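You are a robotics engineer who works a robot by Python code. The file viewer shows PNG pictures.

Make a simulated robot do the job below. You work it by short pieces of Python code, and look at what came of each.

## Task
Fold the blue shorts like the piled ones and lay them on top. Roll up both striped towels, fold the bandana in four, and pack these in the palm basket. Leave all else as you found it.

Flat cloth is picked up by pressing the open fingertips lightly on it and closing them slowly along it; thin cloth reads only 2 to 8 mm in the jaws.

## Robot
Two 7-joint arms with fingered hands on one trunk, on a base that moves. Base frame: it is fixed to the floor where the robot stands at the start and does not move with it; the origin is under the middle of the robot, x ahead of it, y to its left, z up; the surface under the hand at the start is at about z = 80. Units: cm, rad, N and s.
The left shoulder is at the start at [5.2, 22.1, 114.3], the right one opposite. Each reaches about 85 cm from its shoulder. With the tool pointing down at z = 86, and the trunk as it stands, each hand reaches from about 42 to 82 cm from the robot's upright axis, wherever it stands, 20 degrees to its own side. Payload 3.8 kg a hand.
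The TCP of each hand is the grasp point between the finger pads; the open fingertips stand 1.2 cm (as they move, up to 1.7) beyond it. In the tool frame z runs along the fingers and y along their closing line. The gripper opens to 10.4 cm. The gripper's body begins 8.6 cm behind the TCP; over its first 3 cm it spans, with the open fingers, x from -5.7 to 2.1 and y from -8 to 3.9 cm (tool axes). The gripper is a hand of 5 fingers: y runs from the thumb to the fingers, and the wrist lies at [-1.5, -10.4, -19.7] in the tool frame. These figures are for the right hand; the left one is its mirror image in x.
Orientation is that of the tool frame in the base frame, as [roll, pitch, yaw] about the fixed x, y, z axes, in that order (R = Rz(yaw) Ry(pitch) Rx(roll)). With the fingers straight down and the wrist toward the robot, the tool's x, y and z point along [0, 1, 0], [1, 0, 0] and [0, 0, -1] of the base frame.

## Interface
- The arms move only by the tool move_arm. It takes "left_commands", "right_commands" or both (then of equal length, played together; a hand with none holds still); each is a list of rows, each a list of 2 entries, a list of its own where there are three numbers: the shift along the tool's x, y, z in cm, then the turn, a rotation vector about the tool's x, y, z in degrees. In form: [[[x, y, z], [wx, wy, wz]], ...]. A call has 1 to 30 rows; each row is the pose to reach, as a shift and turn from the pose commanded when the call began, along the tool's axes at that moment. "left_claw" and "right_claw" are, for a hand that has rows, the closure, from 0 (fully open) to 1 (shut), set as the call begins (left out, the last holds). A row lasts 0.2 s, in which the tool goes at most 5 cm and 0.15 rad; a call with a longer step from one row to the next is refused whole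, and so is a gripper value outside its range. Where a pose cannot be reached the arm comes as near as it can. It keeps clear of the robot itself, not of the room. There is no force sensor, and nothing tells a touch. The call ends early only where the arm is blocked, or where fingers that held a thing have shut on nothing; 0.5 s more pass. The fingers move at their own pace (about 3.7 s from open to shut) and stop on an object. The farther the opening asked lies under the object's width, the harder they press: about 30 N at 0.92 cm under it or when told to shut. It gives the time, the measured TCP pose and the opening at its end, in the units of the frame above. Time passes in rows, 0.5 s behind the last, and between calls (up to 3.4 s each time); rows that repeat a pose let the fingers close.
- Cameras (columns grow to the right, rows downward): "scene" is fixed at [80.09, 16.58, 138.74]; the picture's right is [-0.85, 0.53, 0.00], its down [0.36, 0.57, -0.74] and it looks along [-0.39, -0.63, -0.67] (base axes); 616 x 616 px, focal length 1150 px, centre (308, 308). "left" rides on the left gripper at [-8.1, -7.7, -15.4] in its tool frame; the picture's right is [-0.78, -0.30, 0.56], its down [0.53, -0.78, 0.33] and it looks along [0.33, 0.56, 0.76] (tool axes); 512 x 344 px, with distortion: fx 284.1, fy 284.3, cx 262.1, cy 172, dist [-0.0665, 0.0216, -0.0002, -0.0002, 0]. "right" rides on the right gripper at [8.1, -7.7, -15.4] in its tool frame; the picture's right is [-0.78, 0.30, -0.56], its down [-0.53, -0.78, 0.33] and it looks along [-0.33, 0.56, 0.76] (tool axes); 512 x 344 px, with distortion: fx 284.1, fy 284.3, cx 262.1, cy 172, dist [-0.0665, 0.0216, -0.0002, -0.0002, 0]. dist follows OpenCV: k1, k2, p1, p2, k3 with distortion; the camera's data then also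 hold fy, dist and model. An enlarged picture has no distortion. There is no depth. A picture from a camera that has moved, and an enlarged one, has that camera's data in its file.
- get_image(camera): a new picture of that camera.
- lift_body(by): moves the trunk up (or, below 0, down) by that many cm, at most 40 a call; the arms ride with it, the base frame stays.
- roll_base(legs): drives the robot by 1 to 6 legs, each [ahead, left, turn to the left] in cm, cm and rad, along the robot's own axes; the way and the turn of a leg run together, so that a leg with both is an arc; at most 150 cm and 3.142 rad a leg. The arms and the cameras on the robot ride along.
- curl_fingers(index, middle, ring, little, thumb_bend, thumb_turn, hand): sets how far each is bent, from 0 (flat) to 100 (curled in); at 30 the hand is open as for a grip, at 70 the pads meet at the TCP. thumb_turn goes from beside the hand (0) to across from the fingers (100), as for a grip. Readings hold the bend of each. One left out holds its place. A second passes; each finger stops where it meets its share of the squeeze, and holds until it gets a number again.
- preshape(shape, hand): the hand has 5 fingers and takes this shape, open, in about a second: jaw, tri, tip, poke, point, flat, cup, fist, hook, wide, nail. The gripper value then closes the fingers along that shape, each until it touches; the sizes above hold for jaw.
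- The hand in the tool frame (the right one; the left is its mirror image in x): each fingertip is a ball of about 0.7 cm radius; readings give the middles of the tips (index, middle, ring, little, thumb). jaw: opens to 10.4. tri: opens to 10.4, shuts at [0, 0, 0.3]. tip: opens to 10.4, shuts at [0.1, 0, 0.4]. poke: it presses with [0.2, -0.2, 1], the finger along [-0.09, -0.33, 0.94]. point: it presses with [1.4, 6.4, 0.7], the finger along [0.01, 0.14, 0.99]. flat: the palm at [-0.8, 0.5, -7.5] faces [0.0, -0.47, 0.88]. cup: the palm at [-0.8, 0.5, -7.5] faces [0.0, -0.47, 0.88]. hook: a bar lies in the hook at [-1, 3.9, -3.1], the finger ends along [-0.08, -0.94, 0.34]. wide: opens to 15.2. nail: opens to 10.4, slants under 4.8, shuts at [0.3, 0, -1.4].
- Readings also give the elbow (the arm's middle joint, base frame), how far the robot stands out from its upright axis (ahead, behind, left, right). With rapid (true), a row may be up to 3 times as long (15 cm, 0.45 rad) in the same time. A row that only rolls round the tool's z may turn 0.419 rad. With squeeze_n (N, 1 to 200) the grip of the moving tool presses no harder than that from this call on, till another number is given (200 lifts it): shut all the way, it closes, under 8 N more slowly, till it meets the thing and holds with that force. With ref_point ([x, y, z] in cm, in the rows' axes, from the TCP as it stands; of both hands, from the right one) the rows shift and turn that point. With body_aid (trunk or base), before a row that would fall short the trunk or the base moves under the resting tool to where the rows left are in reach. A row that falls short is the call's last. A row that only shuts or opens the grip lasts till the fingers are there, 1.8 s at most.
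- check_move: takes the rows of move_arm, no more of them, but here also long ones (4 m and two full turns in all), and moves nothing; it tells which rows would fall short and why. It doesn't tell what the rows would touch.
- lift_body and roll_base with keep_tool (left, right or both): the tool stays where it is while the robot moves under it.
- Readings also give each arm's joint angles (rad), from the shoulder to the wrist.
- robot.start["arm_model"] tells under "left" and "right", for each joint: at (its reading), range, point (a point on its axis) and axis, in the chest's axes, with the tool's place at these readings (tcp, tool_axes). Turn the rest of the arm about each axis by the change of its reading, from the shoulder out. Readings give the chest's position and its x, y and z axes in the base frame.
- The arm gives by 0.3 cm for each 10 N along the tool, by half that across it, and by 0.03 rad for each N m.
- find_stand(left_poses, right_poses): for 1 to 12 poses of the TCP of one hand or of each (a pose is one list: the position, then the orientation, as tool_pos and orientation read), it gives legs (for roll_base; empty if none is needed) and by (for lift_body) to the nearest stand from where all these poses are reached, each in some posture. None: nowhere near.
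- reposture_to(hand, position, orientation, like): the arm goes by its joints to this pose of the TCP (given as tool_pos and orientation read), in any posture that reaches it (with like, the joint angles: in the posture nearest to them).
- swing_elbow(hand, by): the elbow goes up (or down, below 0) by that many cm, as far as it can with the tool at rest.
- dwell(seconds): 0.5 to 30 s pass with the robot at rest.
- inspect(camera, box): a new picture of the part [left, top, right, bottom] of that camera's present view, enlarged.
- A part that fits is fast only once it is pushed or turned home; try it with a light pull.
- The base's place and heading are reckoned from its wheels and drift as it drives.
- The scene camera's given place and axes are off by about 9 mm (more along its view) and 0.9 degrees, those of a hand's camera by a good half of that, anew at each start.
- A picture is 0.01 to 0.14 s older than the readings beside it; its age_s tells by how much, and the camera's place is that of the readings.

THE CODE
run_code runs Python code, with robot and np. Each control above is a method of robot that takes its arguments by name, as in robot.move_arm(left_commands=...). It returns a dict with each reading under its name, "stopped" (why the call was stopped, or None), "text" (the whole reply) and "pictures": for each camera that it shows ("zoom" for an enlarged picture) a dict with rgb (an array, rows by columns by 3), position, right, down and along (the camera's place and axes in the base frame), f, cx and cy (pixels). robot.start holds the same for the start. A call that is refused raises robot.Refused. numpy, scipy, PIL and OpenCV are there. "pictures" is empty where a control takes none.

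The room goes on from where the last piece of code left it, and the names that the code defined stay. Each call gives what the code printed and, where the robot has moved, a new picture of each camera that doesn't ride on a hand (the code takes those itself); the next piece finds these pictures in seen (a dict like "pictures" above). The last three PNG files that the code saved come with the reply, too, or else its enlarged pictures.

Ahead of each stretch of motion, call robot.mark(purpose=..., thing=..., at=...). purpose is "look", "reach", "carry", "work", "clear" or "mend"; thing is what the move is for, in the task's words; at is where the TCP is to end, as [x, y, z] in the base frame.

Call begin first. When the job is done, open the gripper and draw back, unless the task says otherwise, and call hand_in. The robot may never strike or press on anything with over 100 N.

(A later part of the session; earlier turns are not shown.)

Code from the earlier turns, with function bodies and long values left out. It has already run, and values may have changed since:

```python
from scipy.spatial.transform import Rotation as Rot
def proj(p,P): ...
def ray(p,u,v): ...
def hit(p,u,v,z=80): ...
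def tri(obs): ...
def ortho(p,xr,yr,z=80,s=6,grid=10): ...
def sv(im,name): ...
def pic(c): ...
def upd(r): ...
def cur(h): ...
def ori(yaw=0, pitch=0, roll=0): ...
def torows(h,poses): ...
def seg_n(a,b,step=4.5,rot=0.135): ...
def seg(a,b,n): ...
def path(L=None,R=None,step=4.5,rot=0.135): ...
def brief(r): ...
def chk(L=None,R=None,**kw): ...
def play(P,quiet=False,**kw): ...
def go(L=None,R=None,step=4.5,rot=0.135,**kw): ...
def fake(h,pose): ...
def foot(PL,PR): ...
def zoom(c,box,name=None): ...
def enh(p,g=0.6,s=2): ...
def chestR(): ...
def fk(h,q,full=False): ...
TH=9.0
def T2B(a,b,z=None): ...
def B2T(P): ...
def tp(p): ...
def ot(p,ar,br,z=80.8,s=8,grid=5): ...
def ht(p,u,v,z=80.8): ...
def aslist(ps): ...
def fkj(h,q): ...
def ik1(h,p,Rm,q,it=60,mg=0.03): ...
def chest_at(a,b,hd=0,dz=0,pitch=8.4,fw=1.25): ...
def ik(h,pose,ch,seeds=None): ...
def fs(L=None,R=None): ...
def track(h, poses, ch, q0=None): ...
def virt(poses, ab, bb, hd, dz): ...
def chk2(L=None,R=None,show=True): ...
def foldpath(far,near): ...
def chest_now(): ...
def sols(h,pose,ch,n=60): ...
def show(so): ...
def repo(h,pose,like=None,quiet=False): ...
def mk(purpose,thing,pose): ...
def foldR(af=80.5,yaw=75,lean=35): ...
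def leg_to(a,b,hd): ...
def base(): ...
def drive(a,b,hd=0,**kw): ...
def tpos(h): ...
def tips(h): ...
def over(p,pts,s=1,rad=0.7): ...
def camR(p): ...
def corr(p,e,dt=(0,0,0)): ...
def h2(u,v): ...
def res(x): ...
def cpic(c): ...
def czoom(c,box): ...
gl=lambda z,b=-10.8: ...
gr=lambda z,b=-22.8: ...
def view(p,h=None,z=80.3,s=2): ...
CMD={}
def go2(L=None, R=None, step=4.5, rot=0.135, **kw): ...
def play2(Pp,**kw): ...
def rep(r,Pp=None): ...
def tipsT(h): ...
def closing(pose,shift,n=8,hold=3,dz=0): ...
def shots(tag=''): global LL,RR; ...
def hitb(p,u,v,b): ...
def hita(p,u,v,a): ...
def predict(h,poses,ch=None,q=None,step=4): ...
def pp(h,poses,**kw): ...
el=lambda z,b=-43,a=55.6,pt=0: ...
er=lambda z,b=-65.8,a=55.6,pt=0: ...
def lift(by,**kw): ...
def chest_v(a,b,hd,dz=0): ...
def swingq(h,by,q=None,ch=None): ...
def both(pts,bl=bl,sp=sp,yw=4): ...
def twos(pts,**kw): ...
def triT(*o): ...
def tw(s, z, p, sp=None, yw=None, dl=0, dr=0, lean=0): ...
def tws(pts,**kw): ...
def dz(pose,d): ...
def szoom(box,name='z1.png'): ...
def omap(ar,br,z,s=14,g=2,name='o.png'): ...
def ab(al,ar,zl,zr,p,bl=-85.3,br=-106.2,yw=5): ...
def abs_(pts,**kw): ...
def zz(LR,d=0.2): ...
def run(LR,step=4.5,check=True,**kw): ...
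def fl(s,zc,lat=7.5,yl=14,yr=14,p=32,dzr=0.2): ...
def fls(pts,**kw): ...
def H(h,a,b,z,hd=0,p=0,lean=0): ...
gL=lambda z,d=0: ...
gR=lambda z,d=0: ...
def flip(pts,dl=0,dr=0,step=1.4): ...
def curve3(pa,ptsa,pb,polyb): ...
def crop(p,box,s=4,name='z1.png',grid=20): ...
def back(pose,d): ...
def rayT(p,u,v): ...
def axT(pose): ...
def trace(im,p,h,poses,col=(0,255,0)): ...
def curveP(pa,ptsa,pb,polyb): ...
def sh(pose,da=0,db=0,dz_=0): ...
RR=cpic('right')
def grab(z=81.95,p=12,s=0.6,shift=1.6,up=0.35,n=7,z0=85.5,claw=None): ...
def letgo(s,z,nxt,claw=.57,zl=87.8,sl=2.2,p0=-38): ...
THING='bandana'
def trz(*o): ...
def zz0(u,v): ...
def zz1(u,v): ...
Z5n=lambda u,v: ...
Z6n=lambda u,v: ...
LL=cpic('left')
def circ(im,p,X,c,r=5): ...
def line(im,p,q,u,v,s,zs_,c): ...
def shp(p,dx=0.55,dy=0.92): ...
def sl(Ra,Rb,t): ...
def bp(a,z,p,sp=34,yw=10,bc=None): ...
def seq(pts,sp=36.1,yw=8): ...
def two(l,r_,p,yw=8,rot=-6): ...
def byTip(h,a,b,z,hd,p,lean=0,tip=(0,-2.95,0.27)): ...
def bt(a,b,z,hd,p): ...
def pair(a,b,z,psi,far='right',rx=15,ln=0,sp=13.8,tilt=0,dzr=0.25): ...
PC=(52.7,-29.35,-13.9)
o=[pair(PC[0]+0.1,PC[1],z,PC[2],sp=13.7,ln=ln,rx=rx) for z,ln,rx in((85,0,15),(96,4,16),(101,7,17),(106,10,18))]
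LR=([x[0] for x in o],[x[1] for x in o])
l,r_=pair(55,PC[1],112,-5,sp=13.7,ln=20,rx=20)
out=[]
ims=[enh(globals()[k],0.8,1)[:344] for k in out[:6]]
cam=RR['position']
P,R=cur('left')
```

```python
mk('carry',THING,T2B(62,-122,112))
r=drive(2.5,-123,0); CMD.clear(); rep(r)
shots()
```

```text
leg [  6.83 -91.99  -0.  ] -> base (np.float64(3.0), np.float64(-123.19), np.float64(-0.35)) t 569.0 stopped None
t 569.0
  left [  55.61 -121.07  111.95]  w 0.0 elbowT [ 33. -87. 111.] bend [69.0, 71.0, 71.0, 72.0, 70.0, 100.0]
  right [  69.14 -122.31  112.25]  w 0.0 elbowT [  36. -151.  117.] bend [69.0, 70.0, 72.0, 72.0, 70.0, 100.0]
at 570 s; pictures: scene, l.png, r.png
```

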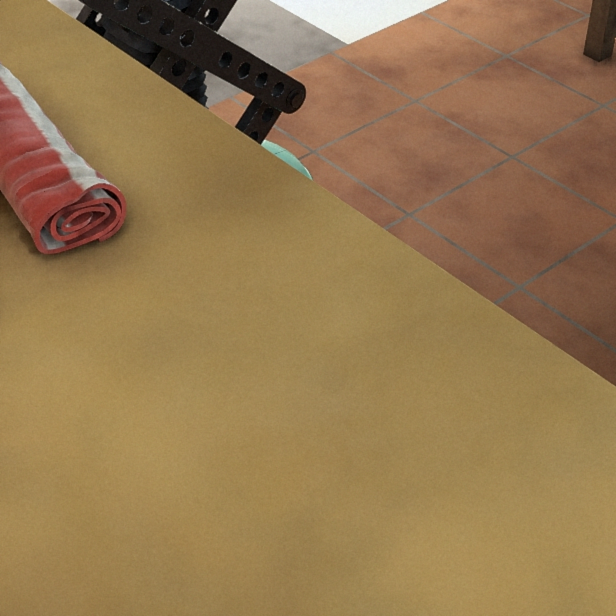

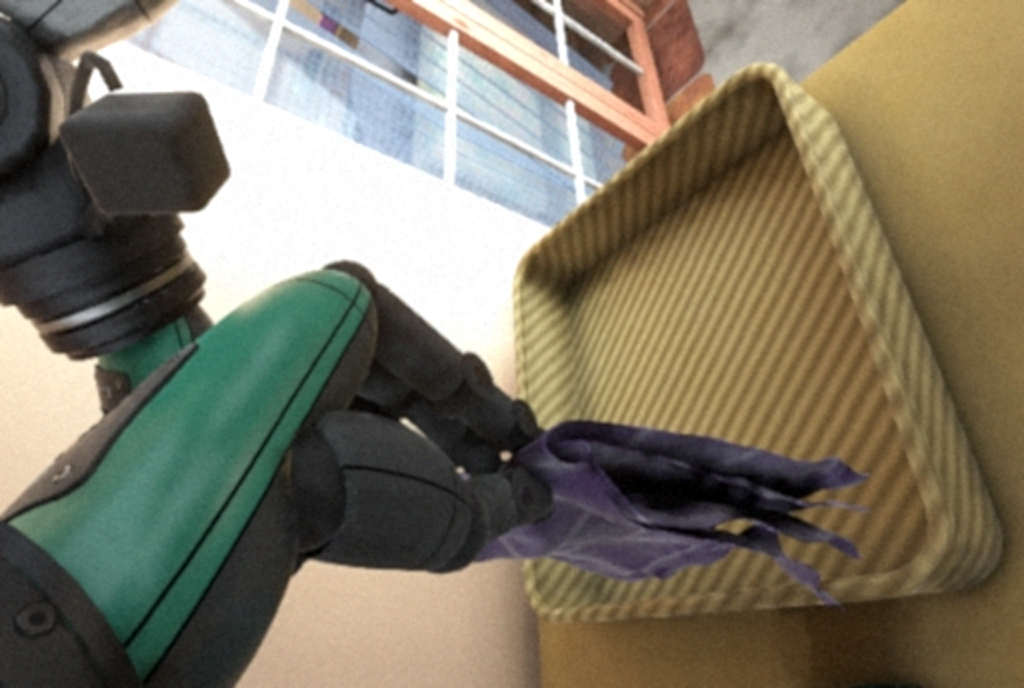

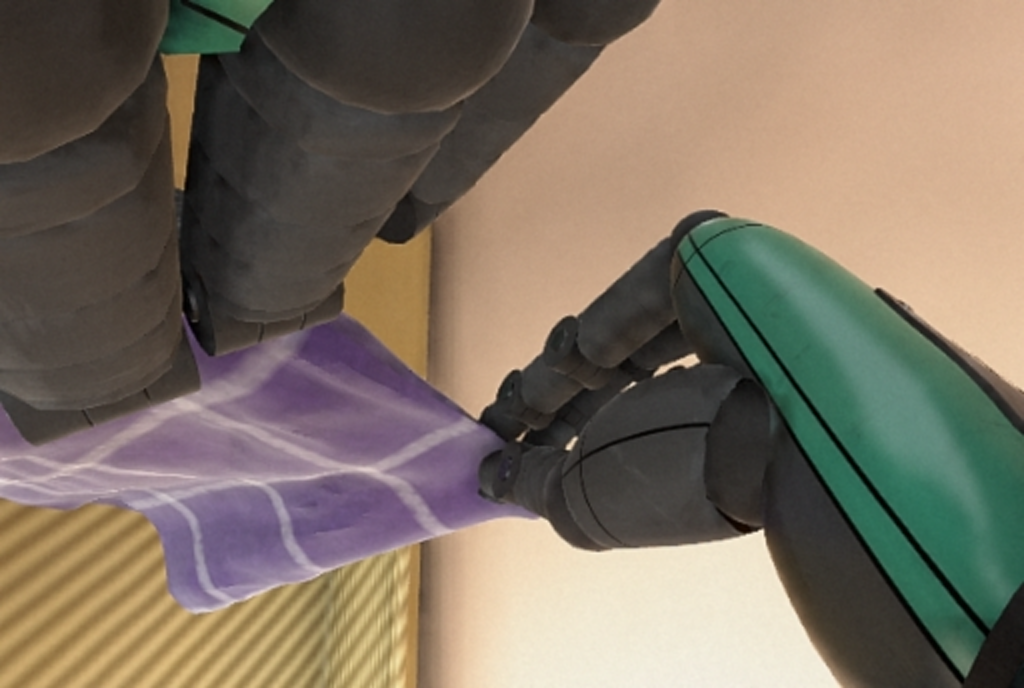

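```python
shots(); LB=LL
sv(np.hstack([ot(LL,(44,96),(-162,-108),89,13,5),ot(LL,(44,96),(-162,-108),81,13,5)]),'o.png')
print('rim',[ht(LL,*h2(*uv),89).tolist() for uv in [(765,70),(522,262),(540,610),(935,565),(790,125),(860,310),(925,510),(700,110),(600,195),(700,605),(860,582)]])
print('floor',[ht(LL,*h2(*uv),81).tolist() for uv in [(778,135),(568,297),(600,420),(680,200)]])
print('outer foot',[ht(LL,*h2(*uv),80.3).tolist() for uv in [(1000,545),(975,585),(880,230),(835,120)]])
```

```text
rim [[51.1, -154.9, 89.0], [84.2, -157.1, 89.0], [85.1, -118.9, 89.0], [52.3, -118.0, 89.0], [51.0, -148.4, 89.0], [51.3, -132.5, 89.0], [51.9, -120.7, 89.0], [57.2, -156.5, 89.0], [70.3, -156.8, 89.0], [67.3, -117.7, 89.0], [56.3, -117.7, 89.0]]
floor [[54.7, -156.0, 81.0], [85.4, -155.5, 81.0], [82.5, -137.7, 81.0], [66.3, -157.0, 81.0]]
outer foot [[51.5, -119.1, 80.3], [53.6, -117.2, 80.3], [50.6, -142.1, 80.3], [50.1, -154.0, 80.3]]
at 571 s; pictures: l.png, r.png, o.png
```

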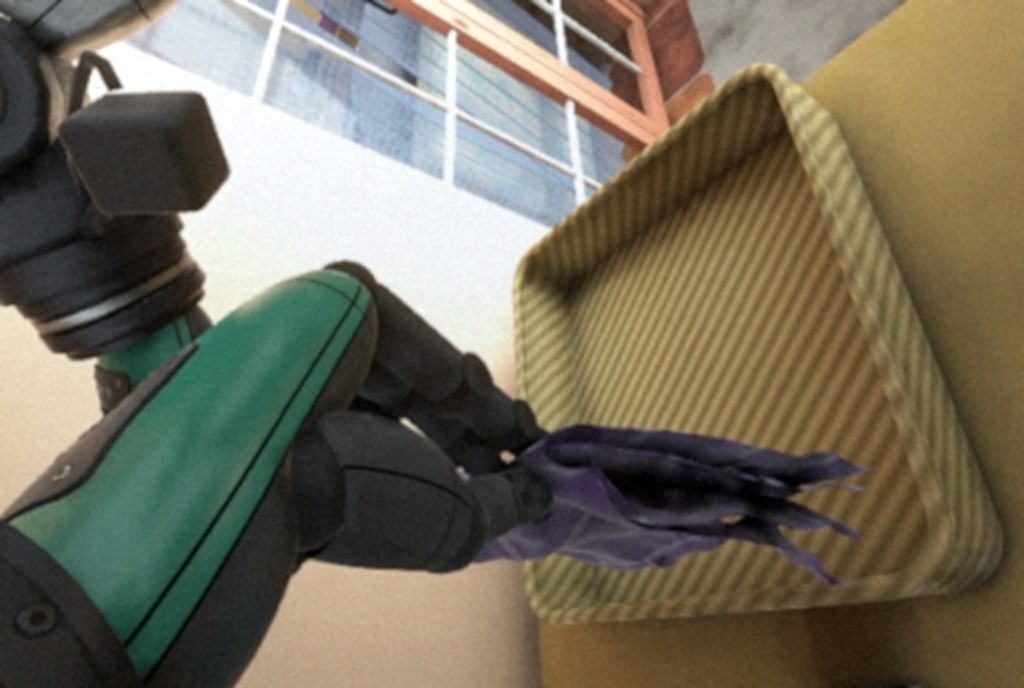

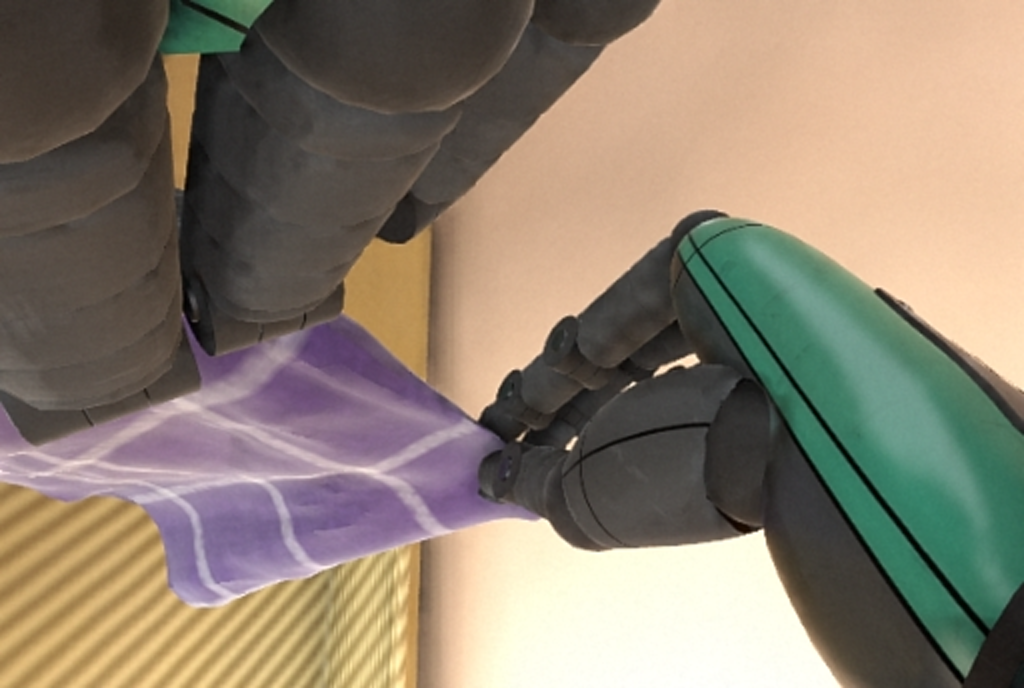

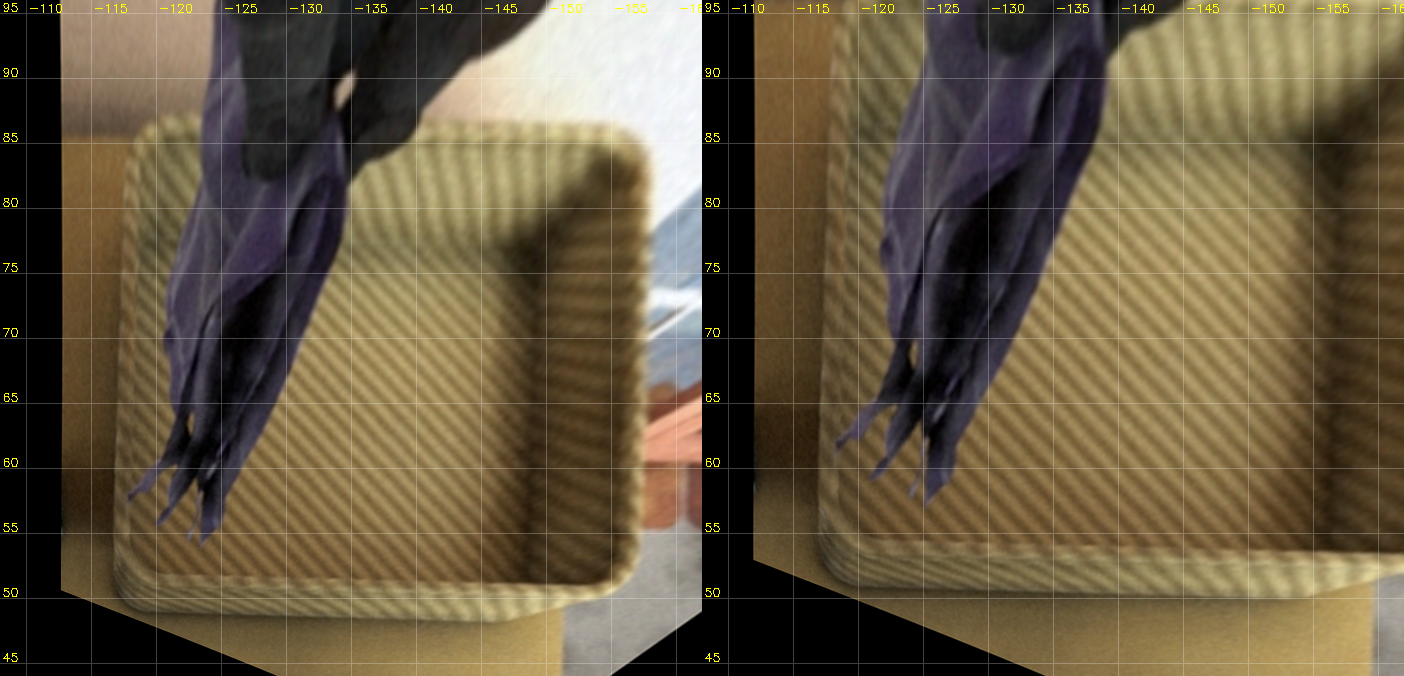

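```python
def pair2(a,b,z,psi=-1,rx=17,ln=20,sp=13.7,tau=0,spr=8):
    u=np.array([np.cos(np.radians(psi)),np.sin(np.radians(psi))]); out=[]
    Rl=Rot.from_euler('z',TH+psi,degrees=True)
    for h,sg in(('left',-1),('right',1)):
        q=np.array([a,b])+u*sp/2*sg
        P,R=H(h,q[0],q[1],z+(0.25 if h=='right' else 0),psi+sg*(90-rx),0)
        tl=-(tau-sg*spr)
        out.append((P,Rl*Rot.from_euler('x',tl,degrees=True)*Rot.from_euler('y',-ln,degrees=True)*Rl.inv()*R))
    return tuple(out)
def spheres(h,pose,w=0):
    o=w/2
    S_=[((0,-0.8-o,0.3),.85),((0,-2-o*.8,-1.8),1.05),((0,-3.6-o*.45,-5.3),1.4),((-0.3,-4.3,-8.5),2.5),((-1.5,-1,-10.5),4.0),((-1.5,-5.5,-14.5),4.0),((-1.5,-10.4,-19.7),4.8),((8.6,-8.5,-16.6),2.9),((4,-9.5,-17),1.5)]
    for x,zt_ in((0.6,.4),(-1.1,.4),(-2.8,0),(-4.3,-1.3)):
        S_+=[((x,0.7+o,zt_),.85),((x*1.1+.3,3+o*.6,-3.2),1.1),((x*1.12+.4,3,-7.8),1.3)]
    m=np.array([-1,1,1]) if h=='left' else np.ones(3)
    return np.array([B2T(pose[0]+pose[1].apply(np.array(c)*m)) for c,_ in S_]),np.array([r for _,r in S_])
BK=dict(a0=50.5,a1=86.8,b0=-157.2,b1=-117,t=1.5,zr=89.4,zf=81.0)
def bclear(h,pose,w=0):
    C,Rr=spheres(h,pose,w); k=BK; t=k['t']; best=(99,None)
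    for nm,lo,hi in [('near',(k['a0'],k['b0'],80),(k['a0']+t,k['b1'],k['zr'])),('far',(k['a1']-t,k['b0'],80),(k['a1'],k['b1'],k['zr'])),('right',(k['a0'],k['b0'],80),(k['a1'],k['b0']+t,k['zr'])),('left',(k['a0'],k['b1']-t,80),(k['a1'],k['b1'],k['zr']))]:
        d=np.linalg.norm(np.maximum(0,np.maximum(np.array(lo)-C,C-np.array(hi))),axis=1)-Rr
        if d.min()<best[0]: best=(round(float(d.min()),1),nm,int(d.argmin()))
    return best,round(float((C[:,2]-Rr).min()),1)
def hh(l,r_):
    A,ra=spheres('left',l);B,rb=spheres('right',r_); d=np.linalg.norm(A[:,None]-B[None],axis=2)-ra[:,None]-rb[None]; return round(float(d.min()),1),np.unravel_index(d.argmin(),d.shape)
print('now',hh(cur('left'),cur('right')))
AC=66.5
W1=[pair2(AC,-140,111.5),pair2(AC,-151.5,108.5),pair2(AC,-152.8,103)]
W2=[pair2(AC,b,z,tau=t) for b,z,t in[(-152,100.6,0),(-147,98.0,4),(-141.5,92.8,12),(-136.2,87,18),(-133.6,84.1,21),(-130,84.2,14),(-128,93,5)]]
for l,r_ in W1+W2: print(B2T(l[0]).round(1),bclear('left',l,2),bclear('right',r_,2),hh(l,r_))
chk2([x[0] for x in W1+W2],[x[1] for x in W1+W2])
for k,h in enumerate(('left','right')): print(h,[(float(q[3]),e.astype(int).tolist(),bool(ok)) for q,e,ok in predict(h,[x[k] for x in W1+W2])])
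print(axT(W2[4][0])[2],axT(W2[4][1])[2])
```

```text
now (-0.1, (np.int64(4), np.int64(7)))
[  59.7 -139.9  111.5] ((21.8, 'near', 0), 110.0) ((24.1, 'far', 12), 110.2) (2.1, (np.int64(11), np.int64(7)))
[  59.7 -151.4  108.5] ((18.3, 'right', 9), 107.0) ((18.0, 'right', 0), 107.2) (2.1, (np.int64(11), np.int64(7)))
[  59.7 -152.7  103. ] ((12.7, 'right', 9), 101.5) ((12.4, 'right', 0), 101.7) (2.1, (np.int64(11), np.int64(7)))
[  59.7 -151.9  100.6] ((10.4, 'right', 9), 99.1) ((10.1, 'right', 0), 99.3) (2.1, (np.int64(11), np.int64(7)))
[  59.7 -146.9   98. ] ((9.8, 'near', 0), 96.3) ((9.9, 'right', 0), 96.8) (2.1, (np.int64(11), np.int64(7)))
[  59.7 -141.4   92.8] ((6.3, 'near', 1), 90.9) ((9.3, 'far', 15), 91.7) (2.1, (np.int64(11), np.int64(7)))
[  59.7 -136.1   87. ] ((2.3, 'near', 3), 85.0) ((7.2, 'far', 18), 85.7) (2.2, (np.int64(11), np.int64(7)))
[  59.7 -133.5   84.1] ((0.7, 'near', 5), 82.0) ((6.7, 'near', 7), 82.7) (2.2, (np.int64(11), np.int64(7)))
[  59.7 -129.9   84.2] ((1.3, 'left', 5), 82.3) ((6.4, 'near', 7), 83.0) (2.1, (np.int64(11), np.int64(7)))
[  59.7 -127.9   93. ] ((6.6, 'near', 1), 91.3) ((7.7, 'left', 9), 91.8) (2.1, (np.int64(11), np.int64(7)))
every row is in reach
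left [(1.34, [37, -102, 113], True), (0.91, [35, -112, 115], True), (0.88, [34, -113, 112], True), (0.94, [35, -111, 111], True), (1.21, [35, -105, 107], True), (1.4, [33, -98, 102], True), (1.43, [30, -94, 99], True), (1.4, [28, -92, 98], True), (1.49, [29, -90, 100], True), (1.65, [31, -88, 105], True)]
right [(0.84, [35, -157, 116], True), (0.6, [34, -159, 116], True), (0.61, [33, -159, 114], True), (0.66, [33, -160, 112], True), (0.85, [32, -159, 110], True), (0.95, [33, -158, 108], True), (0.91, [34, -154, 107], True), (0.84, [34, -152, 106], True), (0.81, [34, -150, 106], True), (0.94, [35, -152, 108], True)]
[ 0.33 -0.46 -0.82] [ 0.34 -0.22 -0.92]
at 571 s; pictures: scene
```

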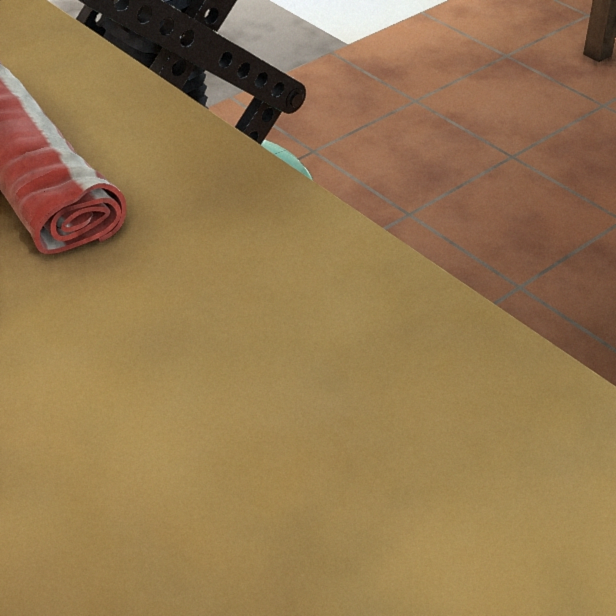

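```python
W1=[pair2(64.5,-138,111.5,ln=22),pair2(65.5,-149.5,109,ln=23),pair2(65.7,-152.3,106,ln=23),pair2(65.7,-152.5,102.8,ln=23)]
LR=([x[0] for x in W1],[x[1] for x in W1])
mk('carry',THING,LR[0][-1])
r=run(LR,step=[2.6,2.3,1.3,1.0],rot=0.06)
shots()
```

```text
t 575.6
  left [  58.8  -152.53  102.74] err [-0.05 -0.15 -0.06] 0.4deg w 0.0 elbowT [  36. -110.  117.] bend [68.0, 71.0, 72.0, 72.0, 70.0, 100.0]
  right [  72.53 -152.78  102.98] err [-0.02 -0.16 -0.07] 0.2deg w 0.0 elbowT [  31. -162.  111.] bend [69.0, 70.0, 72.0, 72.0, 70.0, 100.0]
at 576 s; pictures: scene, l.png, r.png
```

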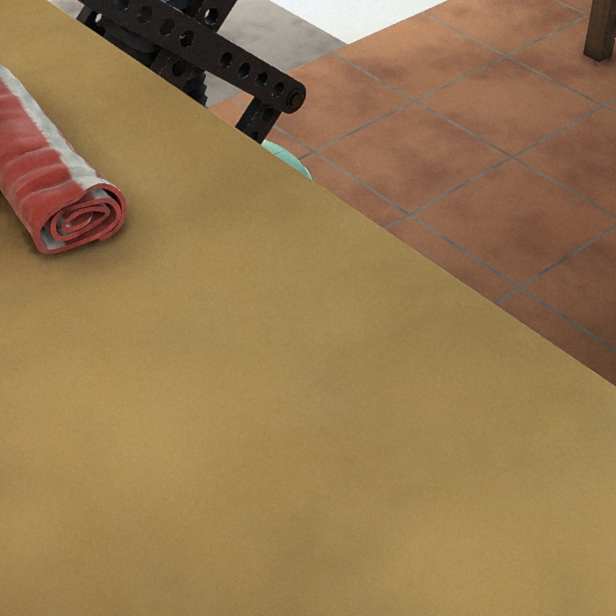

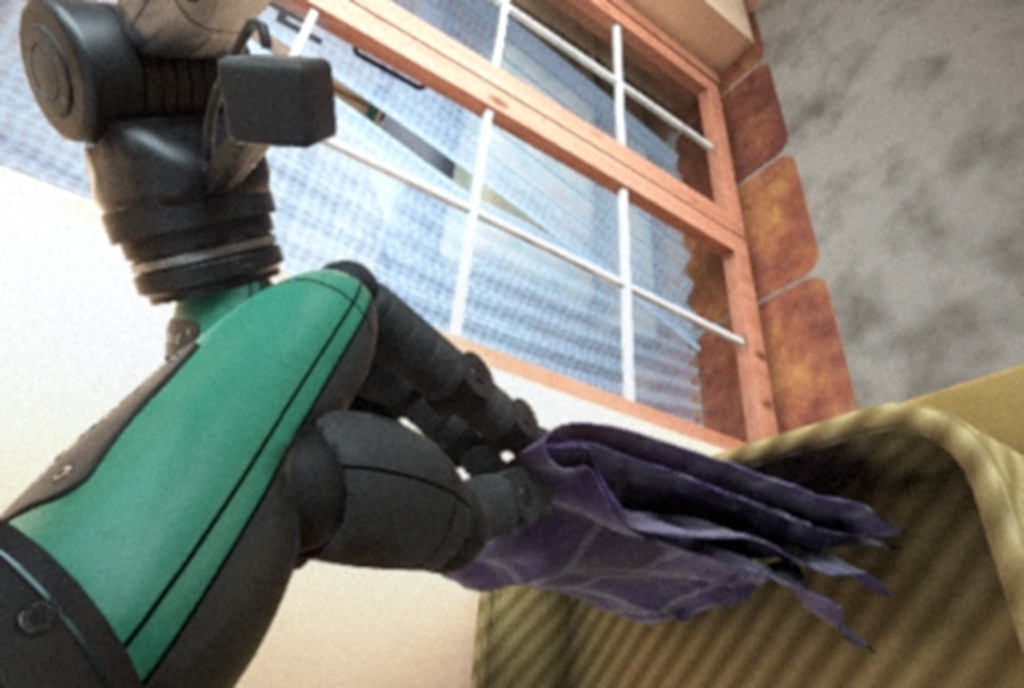

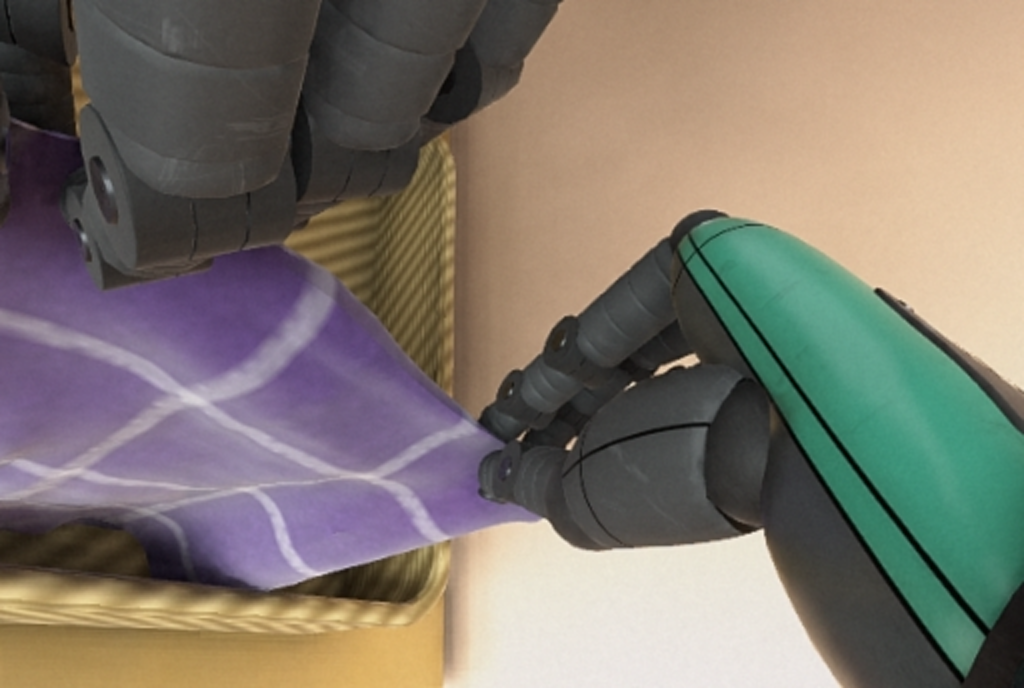

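```python
shots()
zr=czoom('right',[130,50,250,190]); sv(enh(zr,0.7,2),'z2.png'); zl=czoom('left',[220,230,500,344]); sv(enh(zl,0.6,2),'z3.png')
for z in (80,81,82,83):
    print(z,'R foot',ht(RR,*h2(377,250),z),'L foot',ht(LL,*h2(562,650),z),'LB foot',ht(LB,*h2(585,390),z))
for z in (88,89,90):
    print(z,'R rim out',ht(RR,*h2(454,300),z),'L rim out',ht(LL,*h2(475,650),z),'LB',ht(LB,*h2(517,370),z),'| right rim R',ht(RR,*h2(150,628),z),'L',ht(LL,*h2(800,430),z),'LB',ht(LB,*h2(650,145),z))
```

```text
80 R foot [  86.7 -124.2   80. ] L foot [  87. -149.   80.] LB foot [  85.3 -142.7   80. ]
81 R foot [  85.8 -125.3   81. ] L foot [  85.6 -148.9   81. ] LB foot [  84.3 -142.1   81. ]
82 R foot [  84.9 -126.4   82. ] L foot [  84.3 -148.8   82. ] LB foot [  83.3 -141.4   82. ]
83 R foot [  84.  -127.4   83. ] L foot [  82.9 -148.7   83. ] LB foot [  82.2 -140.8   83. ]
88 R rim out [  88.1 -132.6   88. ] L rim out [  87.8 -148.4   88. ] LB [  87.8 -144.5   88. ] | right rim R [  69.7 -156.9   88. ] L [  57.3 -157.4   88. ] LB [  63.7 -158.7   88. ]
89 R rim out [  86.8 -133.7   89. ] L rim out [  86.  -148.3   89. ] LB [  86.4 -143.6   89. ] | right rim R [  69.2 -156.9   89. ] L [  56.7 -157.    89. ] LB [  63.1 -157.5   89. ]
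90 R rim out [  85.6 -134.7   90. ] L rim out [  84.1 -148.2   90. ] LB [  85.1 -142.8   90. ] | right rim R [  68.7 -157.    90. ] L [  56.1 -156.5   90. ] LB [  62.4 -156.3   90. ]
at 578 s; pictures: r.png, z2.png, z3.png
```

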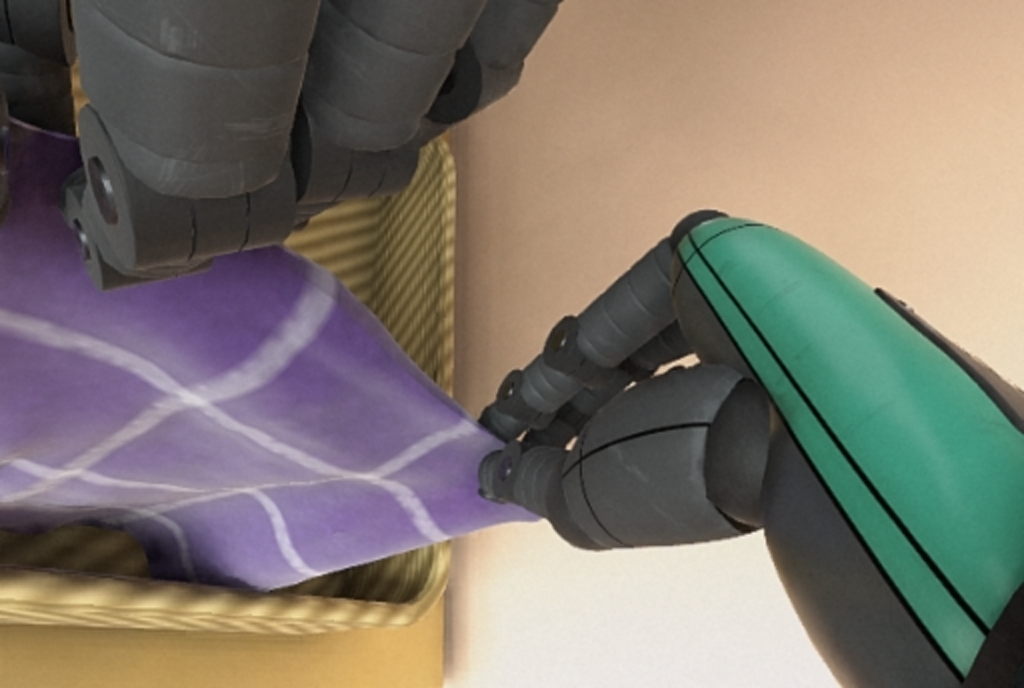

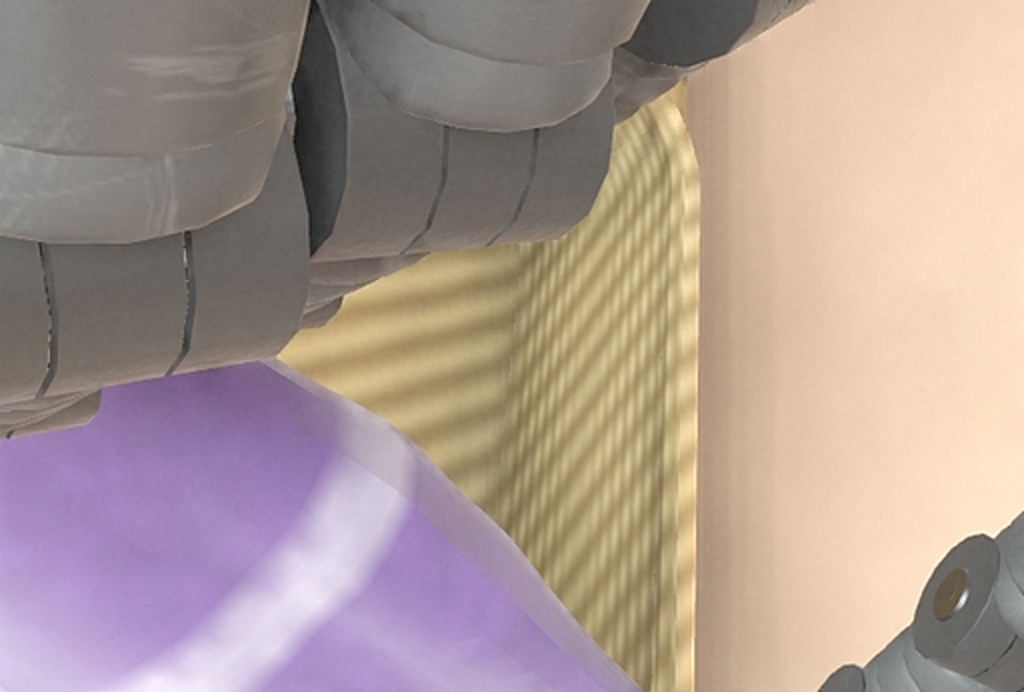

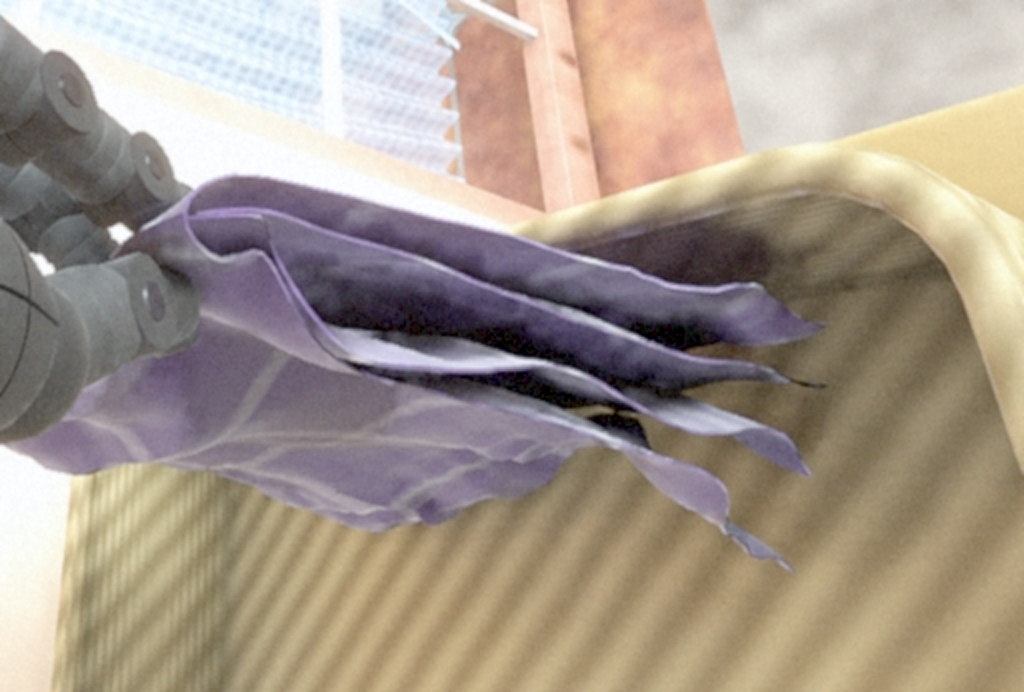

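```python
for uv in [(822,326),(826,386),(808,472),(792,570),(430,522),(380,531)]:
    print(uv,[ht(zl,*h2(*uv),z).tolist() for z in (83,84.5,86)])
print(B2T(zl['position']).round(1))
# lengths from the earlier scene view are lost; use edge lengths along the near side instead
P=B2T(cur('left')[0]); print(P)
```

```text
(822, 326) [[55.9, -154.4, 83.0], [55.3, -154.0, 84.5], [54.6, -153.6, 86.0]]
(826, 386) [[56.3, -152.9, 83.0], [55.6, -152.6, 84.5], [54.9, -152.2, 86.0]]
(808, 472) [[57.3, -150.9, 83.0], [56.6, -150.7, 84.5], [55.8, -150.4, 86.0]]
(792, 570) [[58.3, -148.7, 83.0], [57.5, -148.6, 84.5], [56.8, -148.4, 86.0]]
(430, 522) [[70.4, -150.4, 83.0], [69.0, -150.2, 84.5], [67.6, -150.0, 86.0]]
(380, 531) [[72.9, -150.2, 83.0], [71.4, -150.0, 84.5], [69.8, -149.8, 86.0]]
[  43.2 -146.2  112.4]
[  58.80352755 -152.52675584  102.74      ]
at 578 s; pictures: none, as the robot has not moved
```

```python
def pair3(a,b,z,tau,lnl,lnr,spr=9,rx=16):
    return pair2(a,b,z,tau=tau,ln=lnl,spr=spr,rx=rx)[0],pair2(a,b,z,tau=tau,ln=lnr,spr=spr,rx=rx)[1]
W2=[pair3(*p) for p in[(65.8,-151.6,100.4,0,23,23),(66,-148.6,99.0,2,22,22),(66.2,-144.8,97.2,5,21,21),(66.4,-140.3,92.9,10,18,20),(66.6,-135.4,87.2,15,16,18),(66.7,-132.6,84.0,18,14,17)]]
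W3=[pair3(*p) for p in[(66.7,-131.8,84.2,18,14,17),(66.7,-129.0,84.0,9,13,16),(66,-128,93,3,13,16)]]
for l,r_ in W2+W3: print(B2T(l[0]).round(1),bclear('left',l,2.5),bclear('right',r_,2.5),hh(l,r_)[0])
chk2([x[0] for x in W2+W3],[x[1] for x in W2+W3])
```

```text
[  59.  -151.5  100.4] ((10.3, 'right', 9), 98.8) ((9.8, 'right', 0), 99.0) 2.0
[  59.2 -148.5   99. ] ((10.0, 'right', 9), 97.3) ((9.6, 'right', 0), 97.7) 2.1
[  59.4 -144.7   97.2] ((8.9, 'near', 0), 95.4) ((10.7, 'right', 0), 96.0) 2.3
[  59.6 -140.2   92.9] ((6.3, 'near', 1), 91.0) ((9.4, 'far', 15), 91.9) 2.4
[  59.8 -135.3   87.2] ((3.2, 'near', 3), 85.1) ((7.0, 'far', 18), 86.0) 2.8
[  59.9 -132.5   84. ] ((1.2, 'left', 5), 81.9) ((6.5, 'far', 19), 82.7) 2.9
[  59.9 -131.7   84.2] ((1.0, 'left', 5), 82.1) ((6.5, 'far', 19), 82.9) 2.9
[  59.9 -128.9   84. ] ((1.5, 'left', 3), 82.1) ((5.6, 'left', 10), 83.0) 3.1
[  59.2 -127.9   93. ] ((6.4, 'near', 0), 91.3) ((7.5, 'left', 9), 91.8) 3.1
every row is in reach
at 578 s; pictures: scene
```

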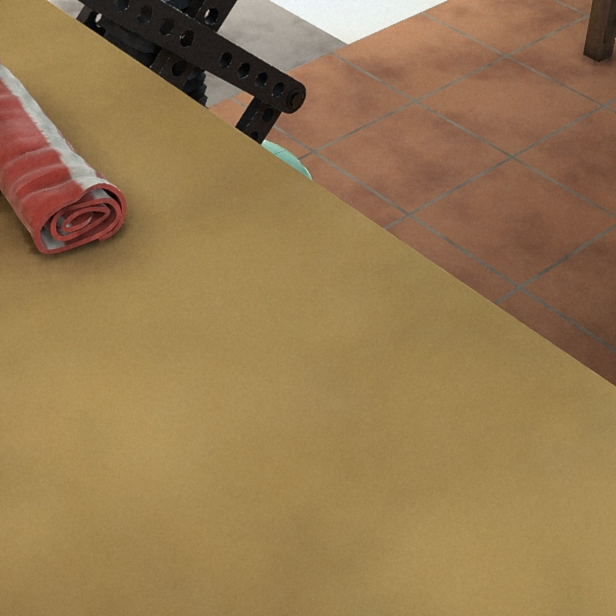

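```python
LR=([x[0] for x in W2[:4]],[x[1] for x in W2[:4]])
mk('carry',THING,W2[-1][0])
r=run(LR,step=[0.9,1.0,1.1,1.4],rot=0.06)
shots(); zl=czoom('left',[256,150,512,330]); sv(enh(zl,0.6,2),'z3.png')
```

```text
t 581.3
  left [  59.55 -140.23   92.92] err [-0.   -0.05  0.02] 0.3deg w 0.0 elbowT [ 36. -96. 110.] bend [68.0, 71.0, 72.0, 72.0, 70.0, 100.0]
  right [  73.24 -140.53   93.07] err [-0.01 -0.11 -0.08] 0.2deg w 0.0 elbowT [  33. -157.  108.] bend [69.0, 70.0, 72.0, 72.0, 70.0, 100.0]
at 582 s; pictures: scene, l.png, r.png, z3.png
```

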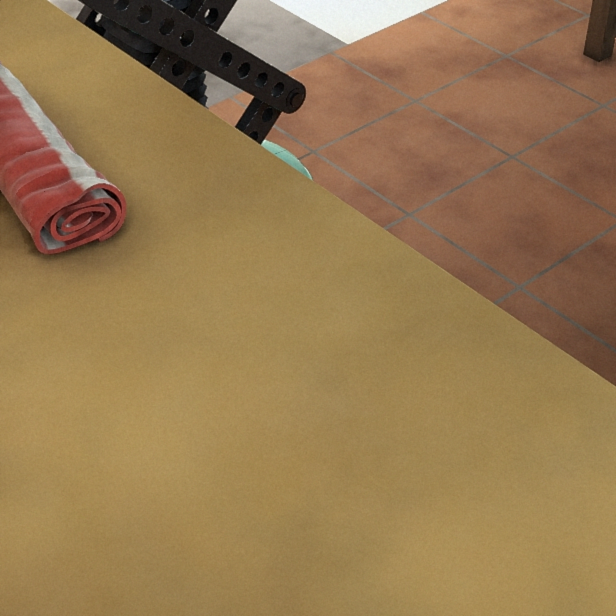

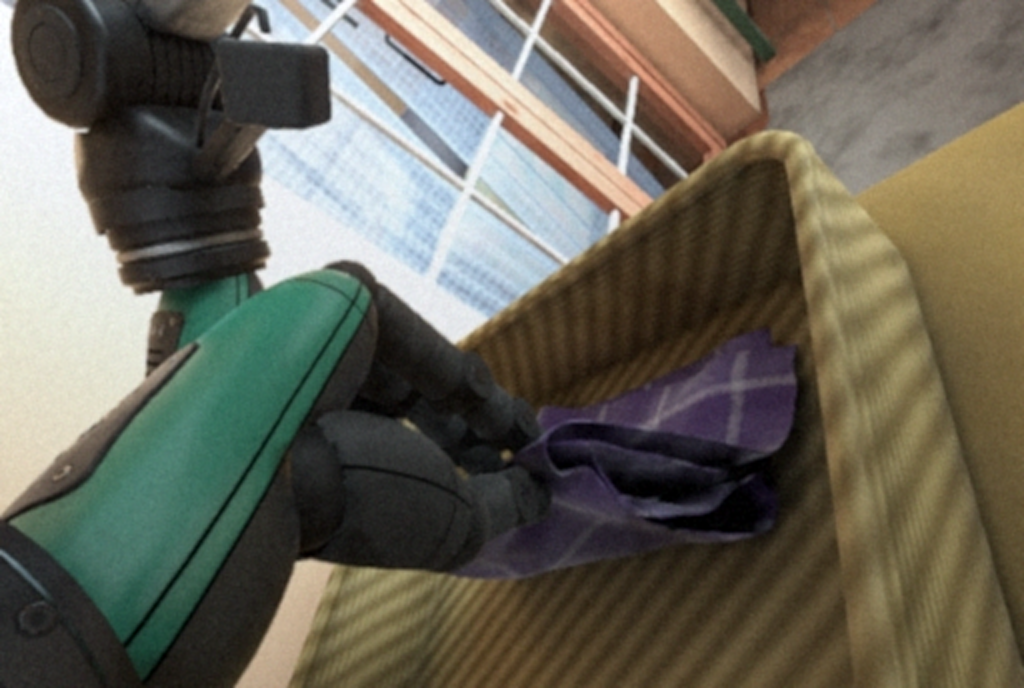

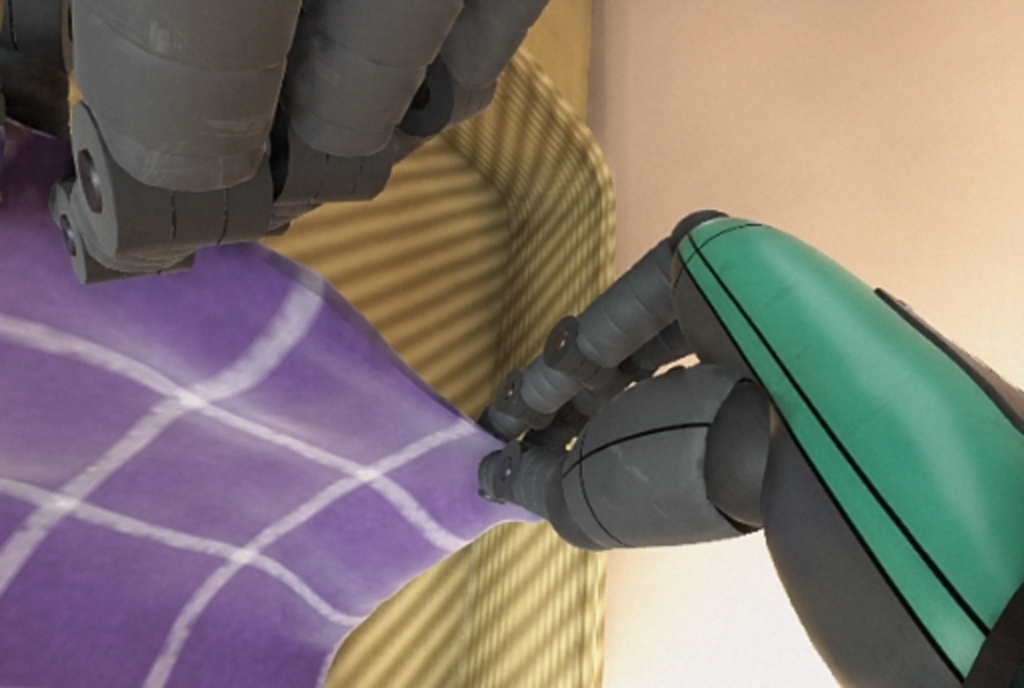

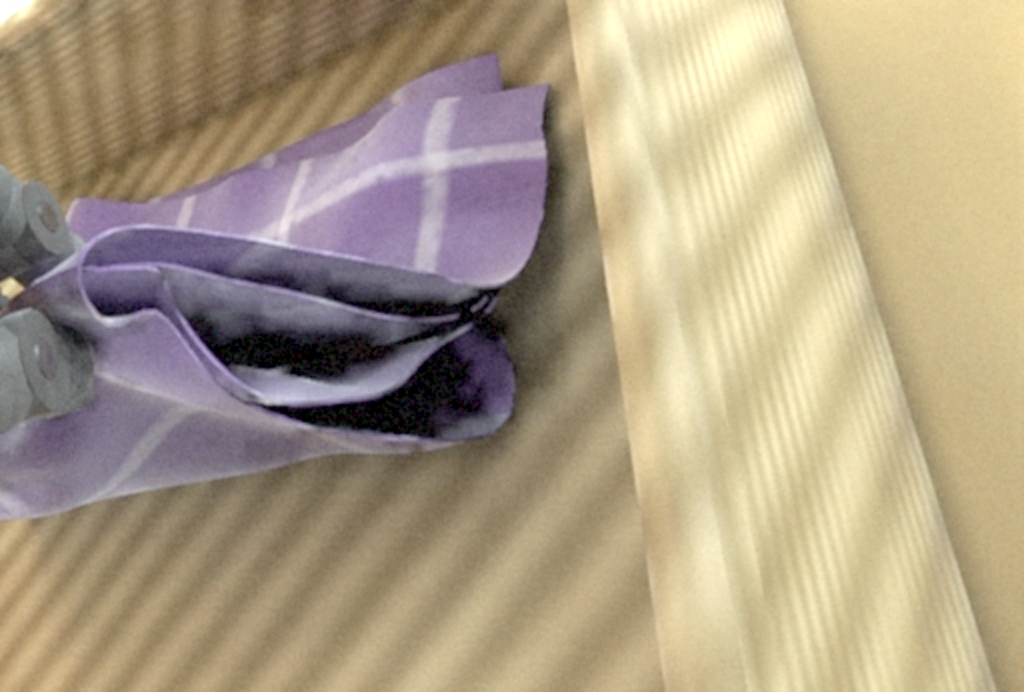

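```python
print('ends',ht(zl,*h2(547,85),81.6),ht(zl,*h2(497,54),81.5),ht(zl,*h2(75,200),81.8))
W2b=[pair3(*p) for p in[(66.6,-135.6,87.2,14,16,18),(66.7,-132.9,84.0,16,14,17)]]
LR=([x[0] for x in W2b],[x[1] for x in W2b])
r=run(LR,step=[1.4,0.9],rot=0.06)
shots()
```

```text
ends [  55.2 -150.8   81.6] [  56.5 -152.7   81.5] [  75.3 -154.9   81.8]
t 584.2
  left [  59.86 -132.9    84.05] err [ 0.01 -0.12  0.05] 0.2deg w 0.0 elbowT [ 32. -92. 102.] bend [68.0, 71.0, 72.0, 72.0, 70.0, 100.0]
  right [  73.59 -133.16   84.25] err [ 0.04 -0.14  0.  ] 0.3deg w 0.0 elbowT [  35. -150.  106.] bend [69.0, 70.0, 72.0, 72.0, 70.0, 100.0]
at 584 s; pictures: scene, l.png, r.png
```

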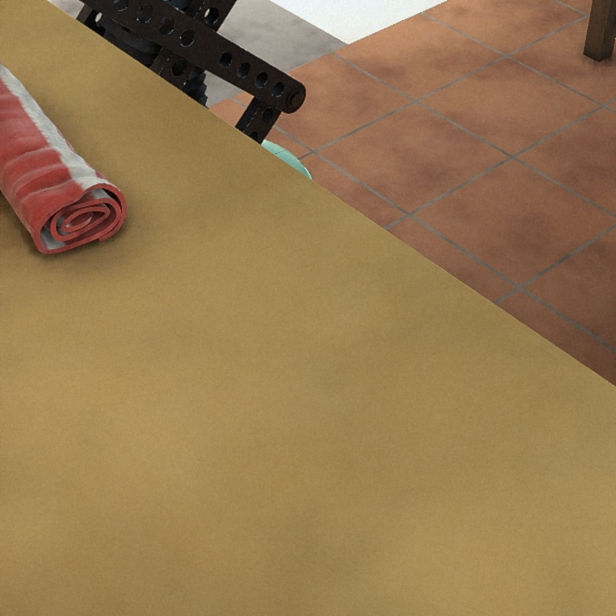

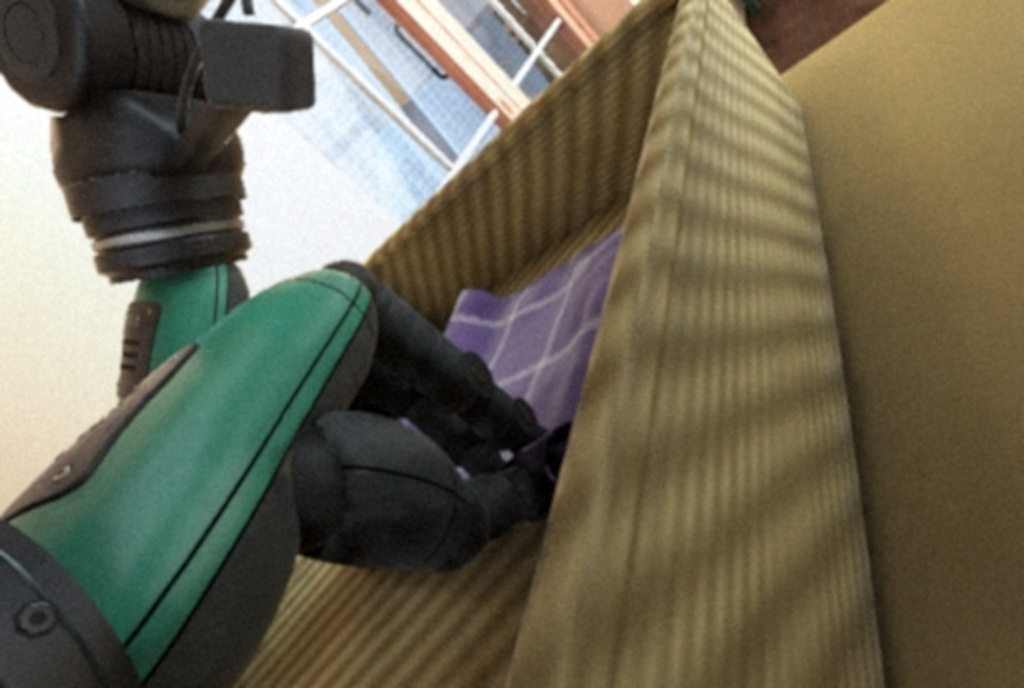

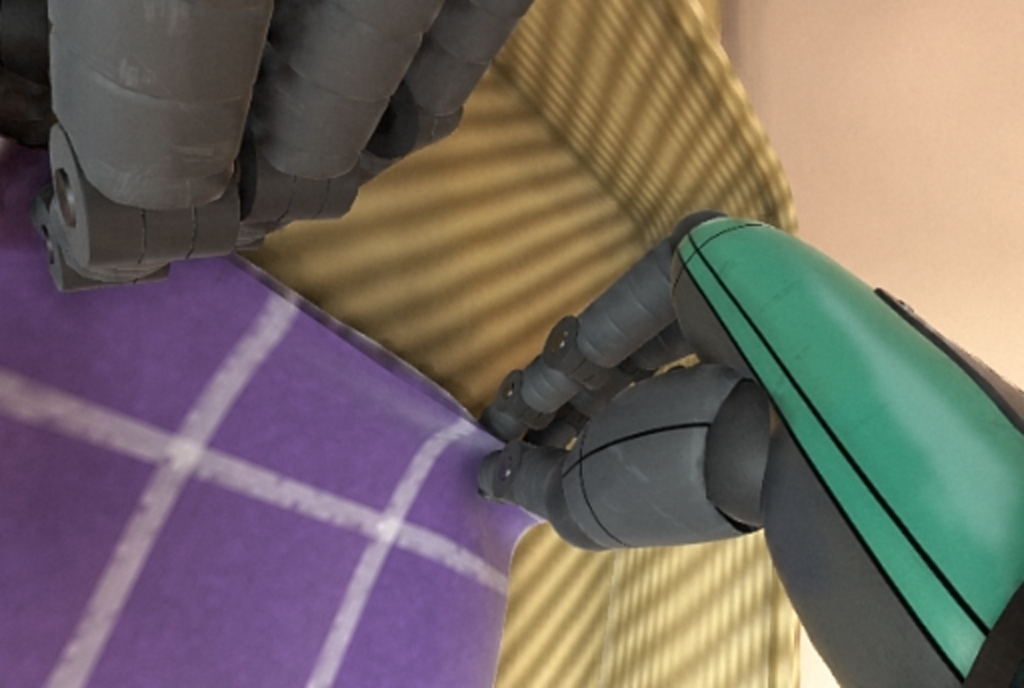

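```python
W3=[pair3(*p) for p in[(66.7,-132.0,84.25,16,14,17),(66.7,-129.0,84.0,7,13,16),(66,-128,93.5,2,13,16)]]
for l,r_ in W3: print(bclear('left',l,2.6),bclear('right',r_,2.6))
LR=([x[0] for x in W3],[x[1] for x in W3])
mk('clear',THING,LR[0][-1])
r=run(LR,step=[0.18,0.8,2.2],rot=0.07,left_claw=.73,right_claw=.75)
shots()
```

```text
((1.6, 'left', 5), 82.2) ((6.5, 'far', 19), 83.0)
((1.7, 'left', 3), 82.2) ((5.7, 'left', 10), 82.9)
((6.6, 'near', 0), 91.9) ((7.8, 'left', 9), 92.2)
t 587.7
  left [  59.13 -128.02   93.51] err [-0.02 -0.14  0.01] 0.4deg w 2.86 elbowT [ 33. -88. 112.] bend [59.0, 59.0, 59.0, 59.0, 59.0, 100.0]
  right [  72.83 -128.22   93.75] err [-0.02 -0.1   0.  ] 0.1deg w 2.69 elbowT [  35. -152.  108.] bend [60.0, 60.0, 60.0, 60.0, 59.0, 100.0]
at 588 s; pictures: scene, l.png, r.png
```

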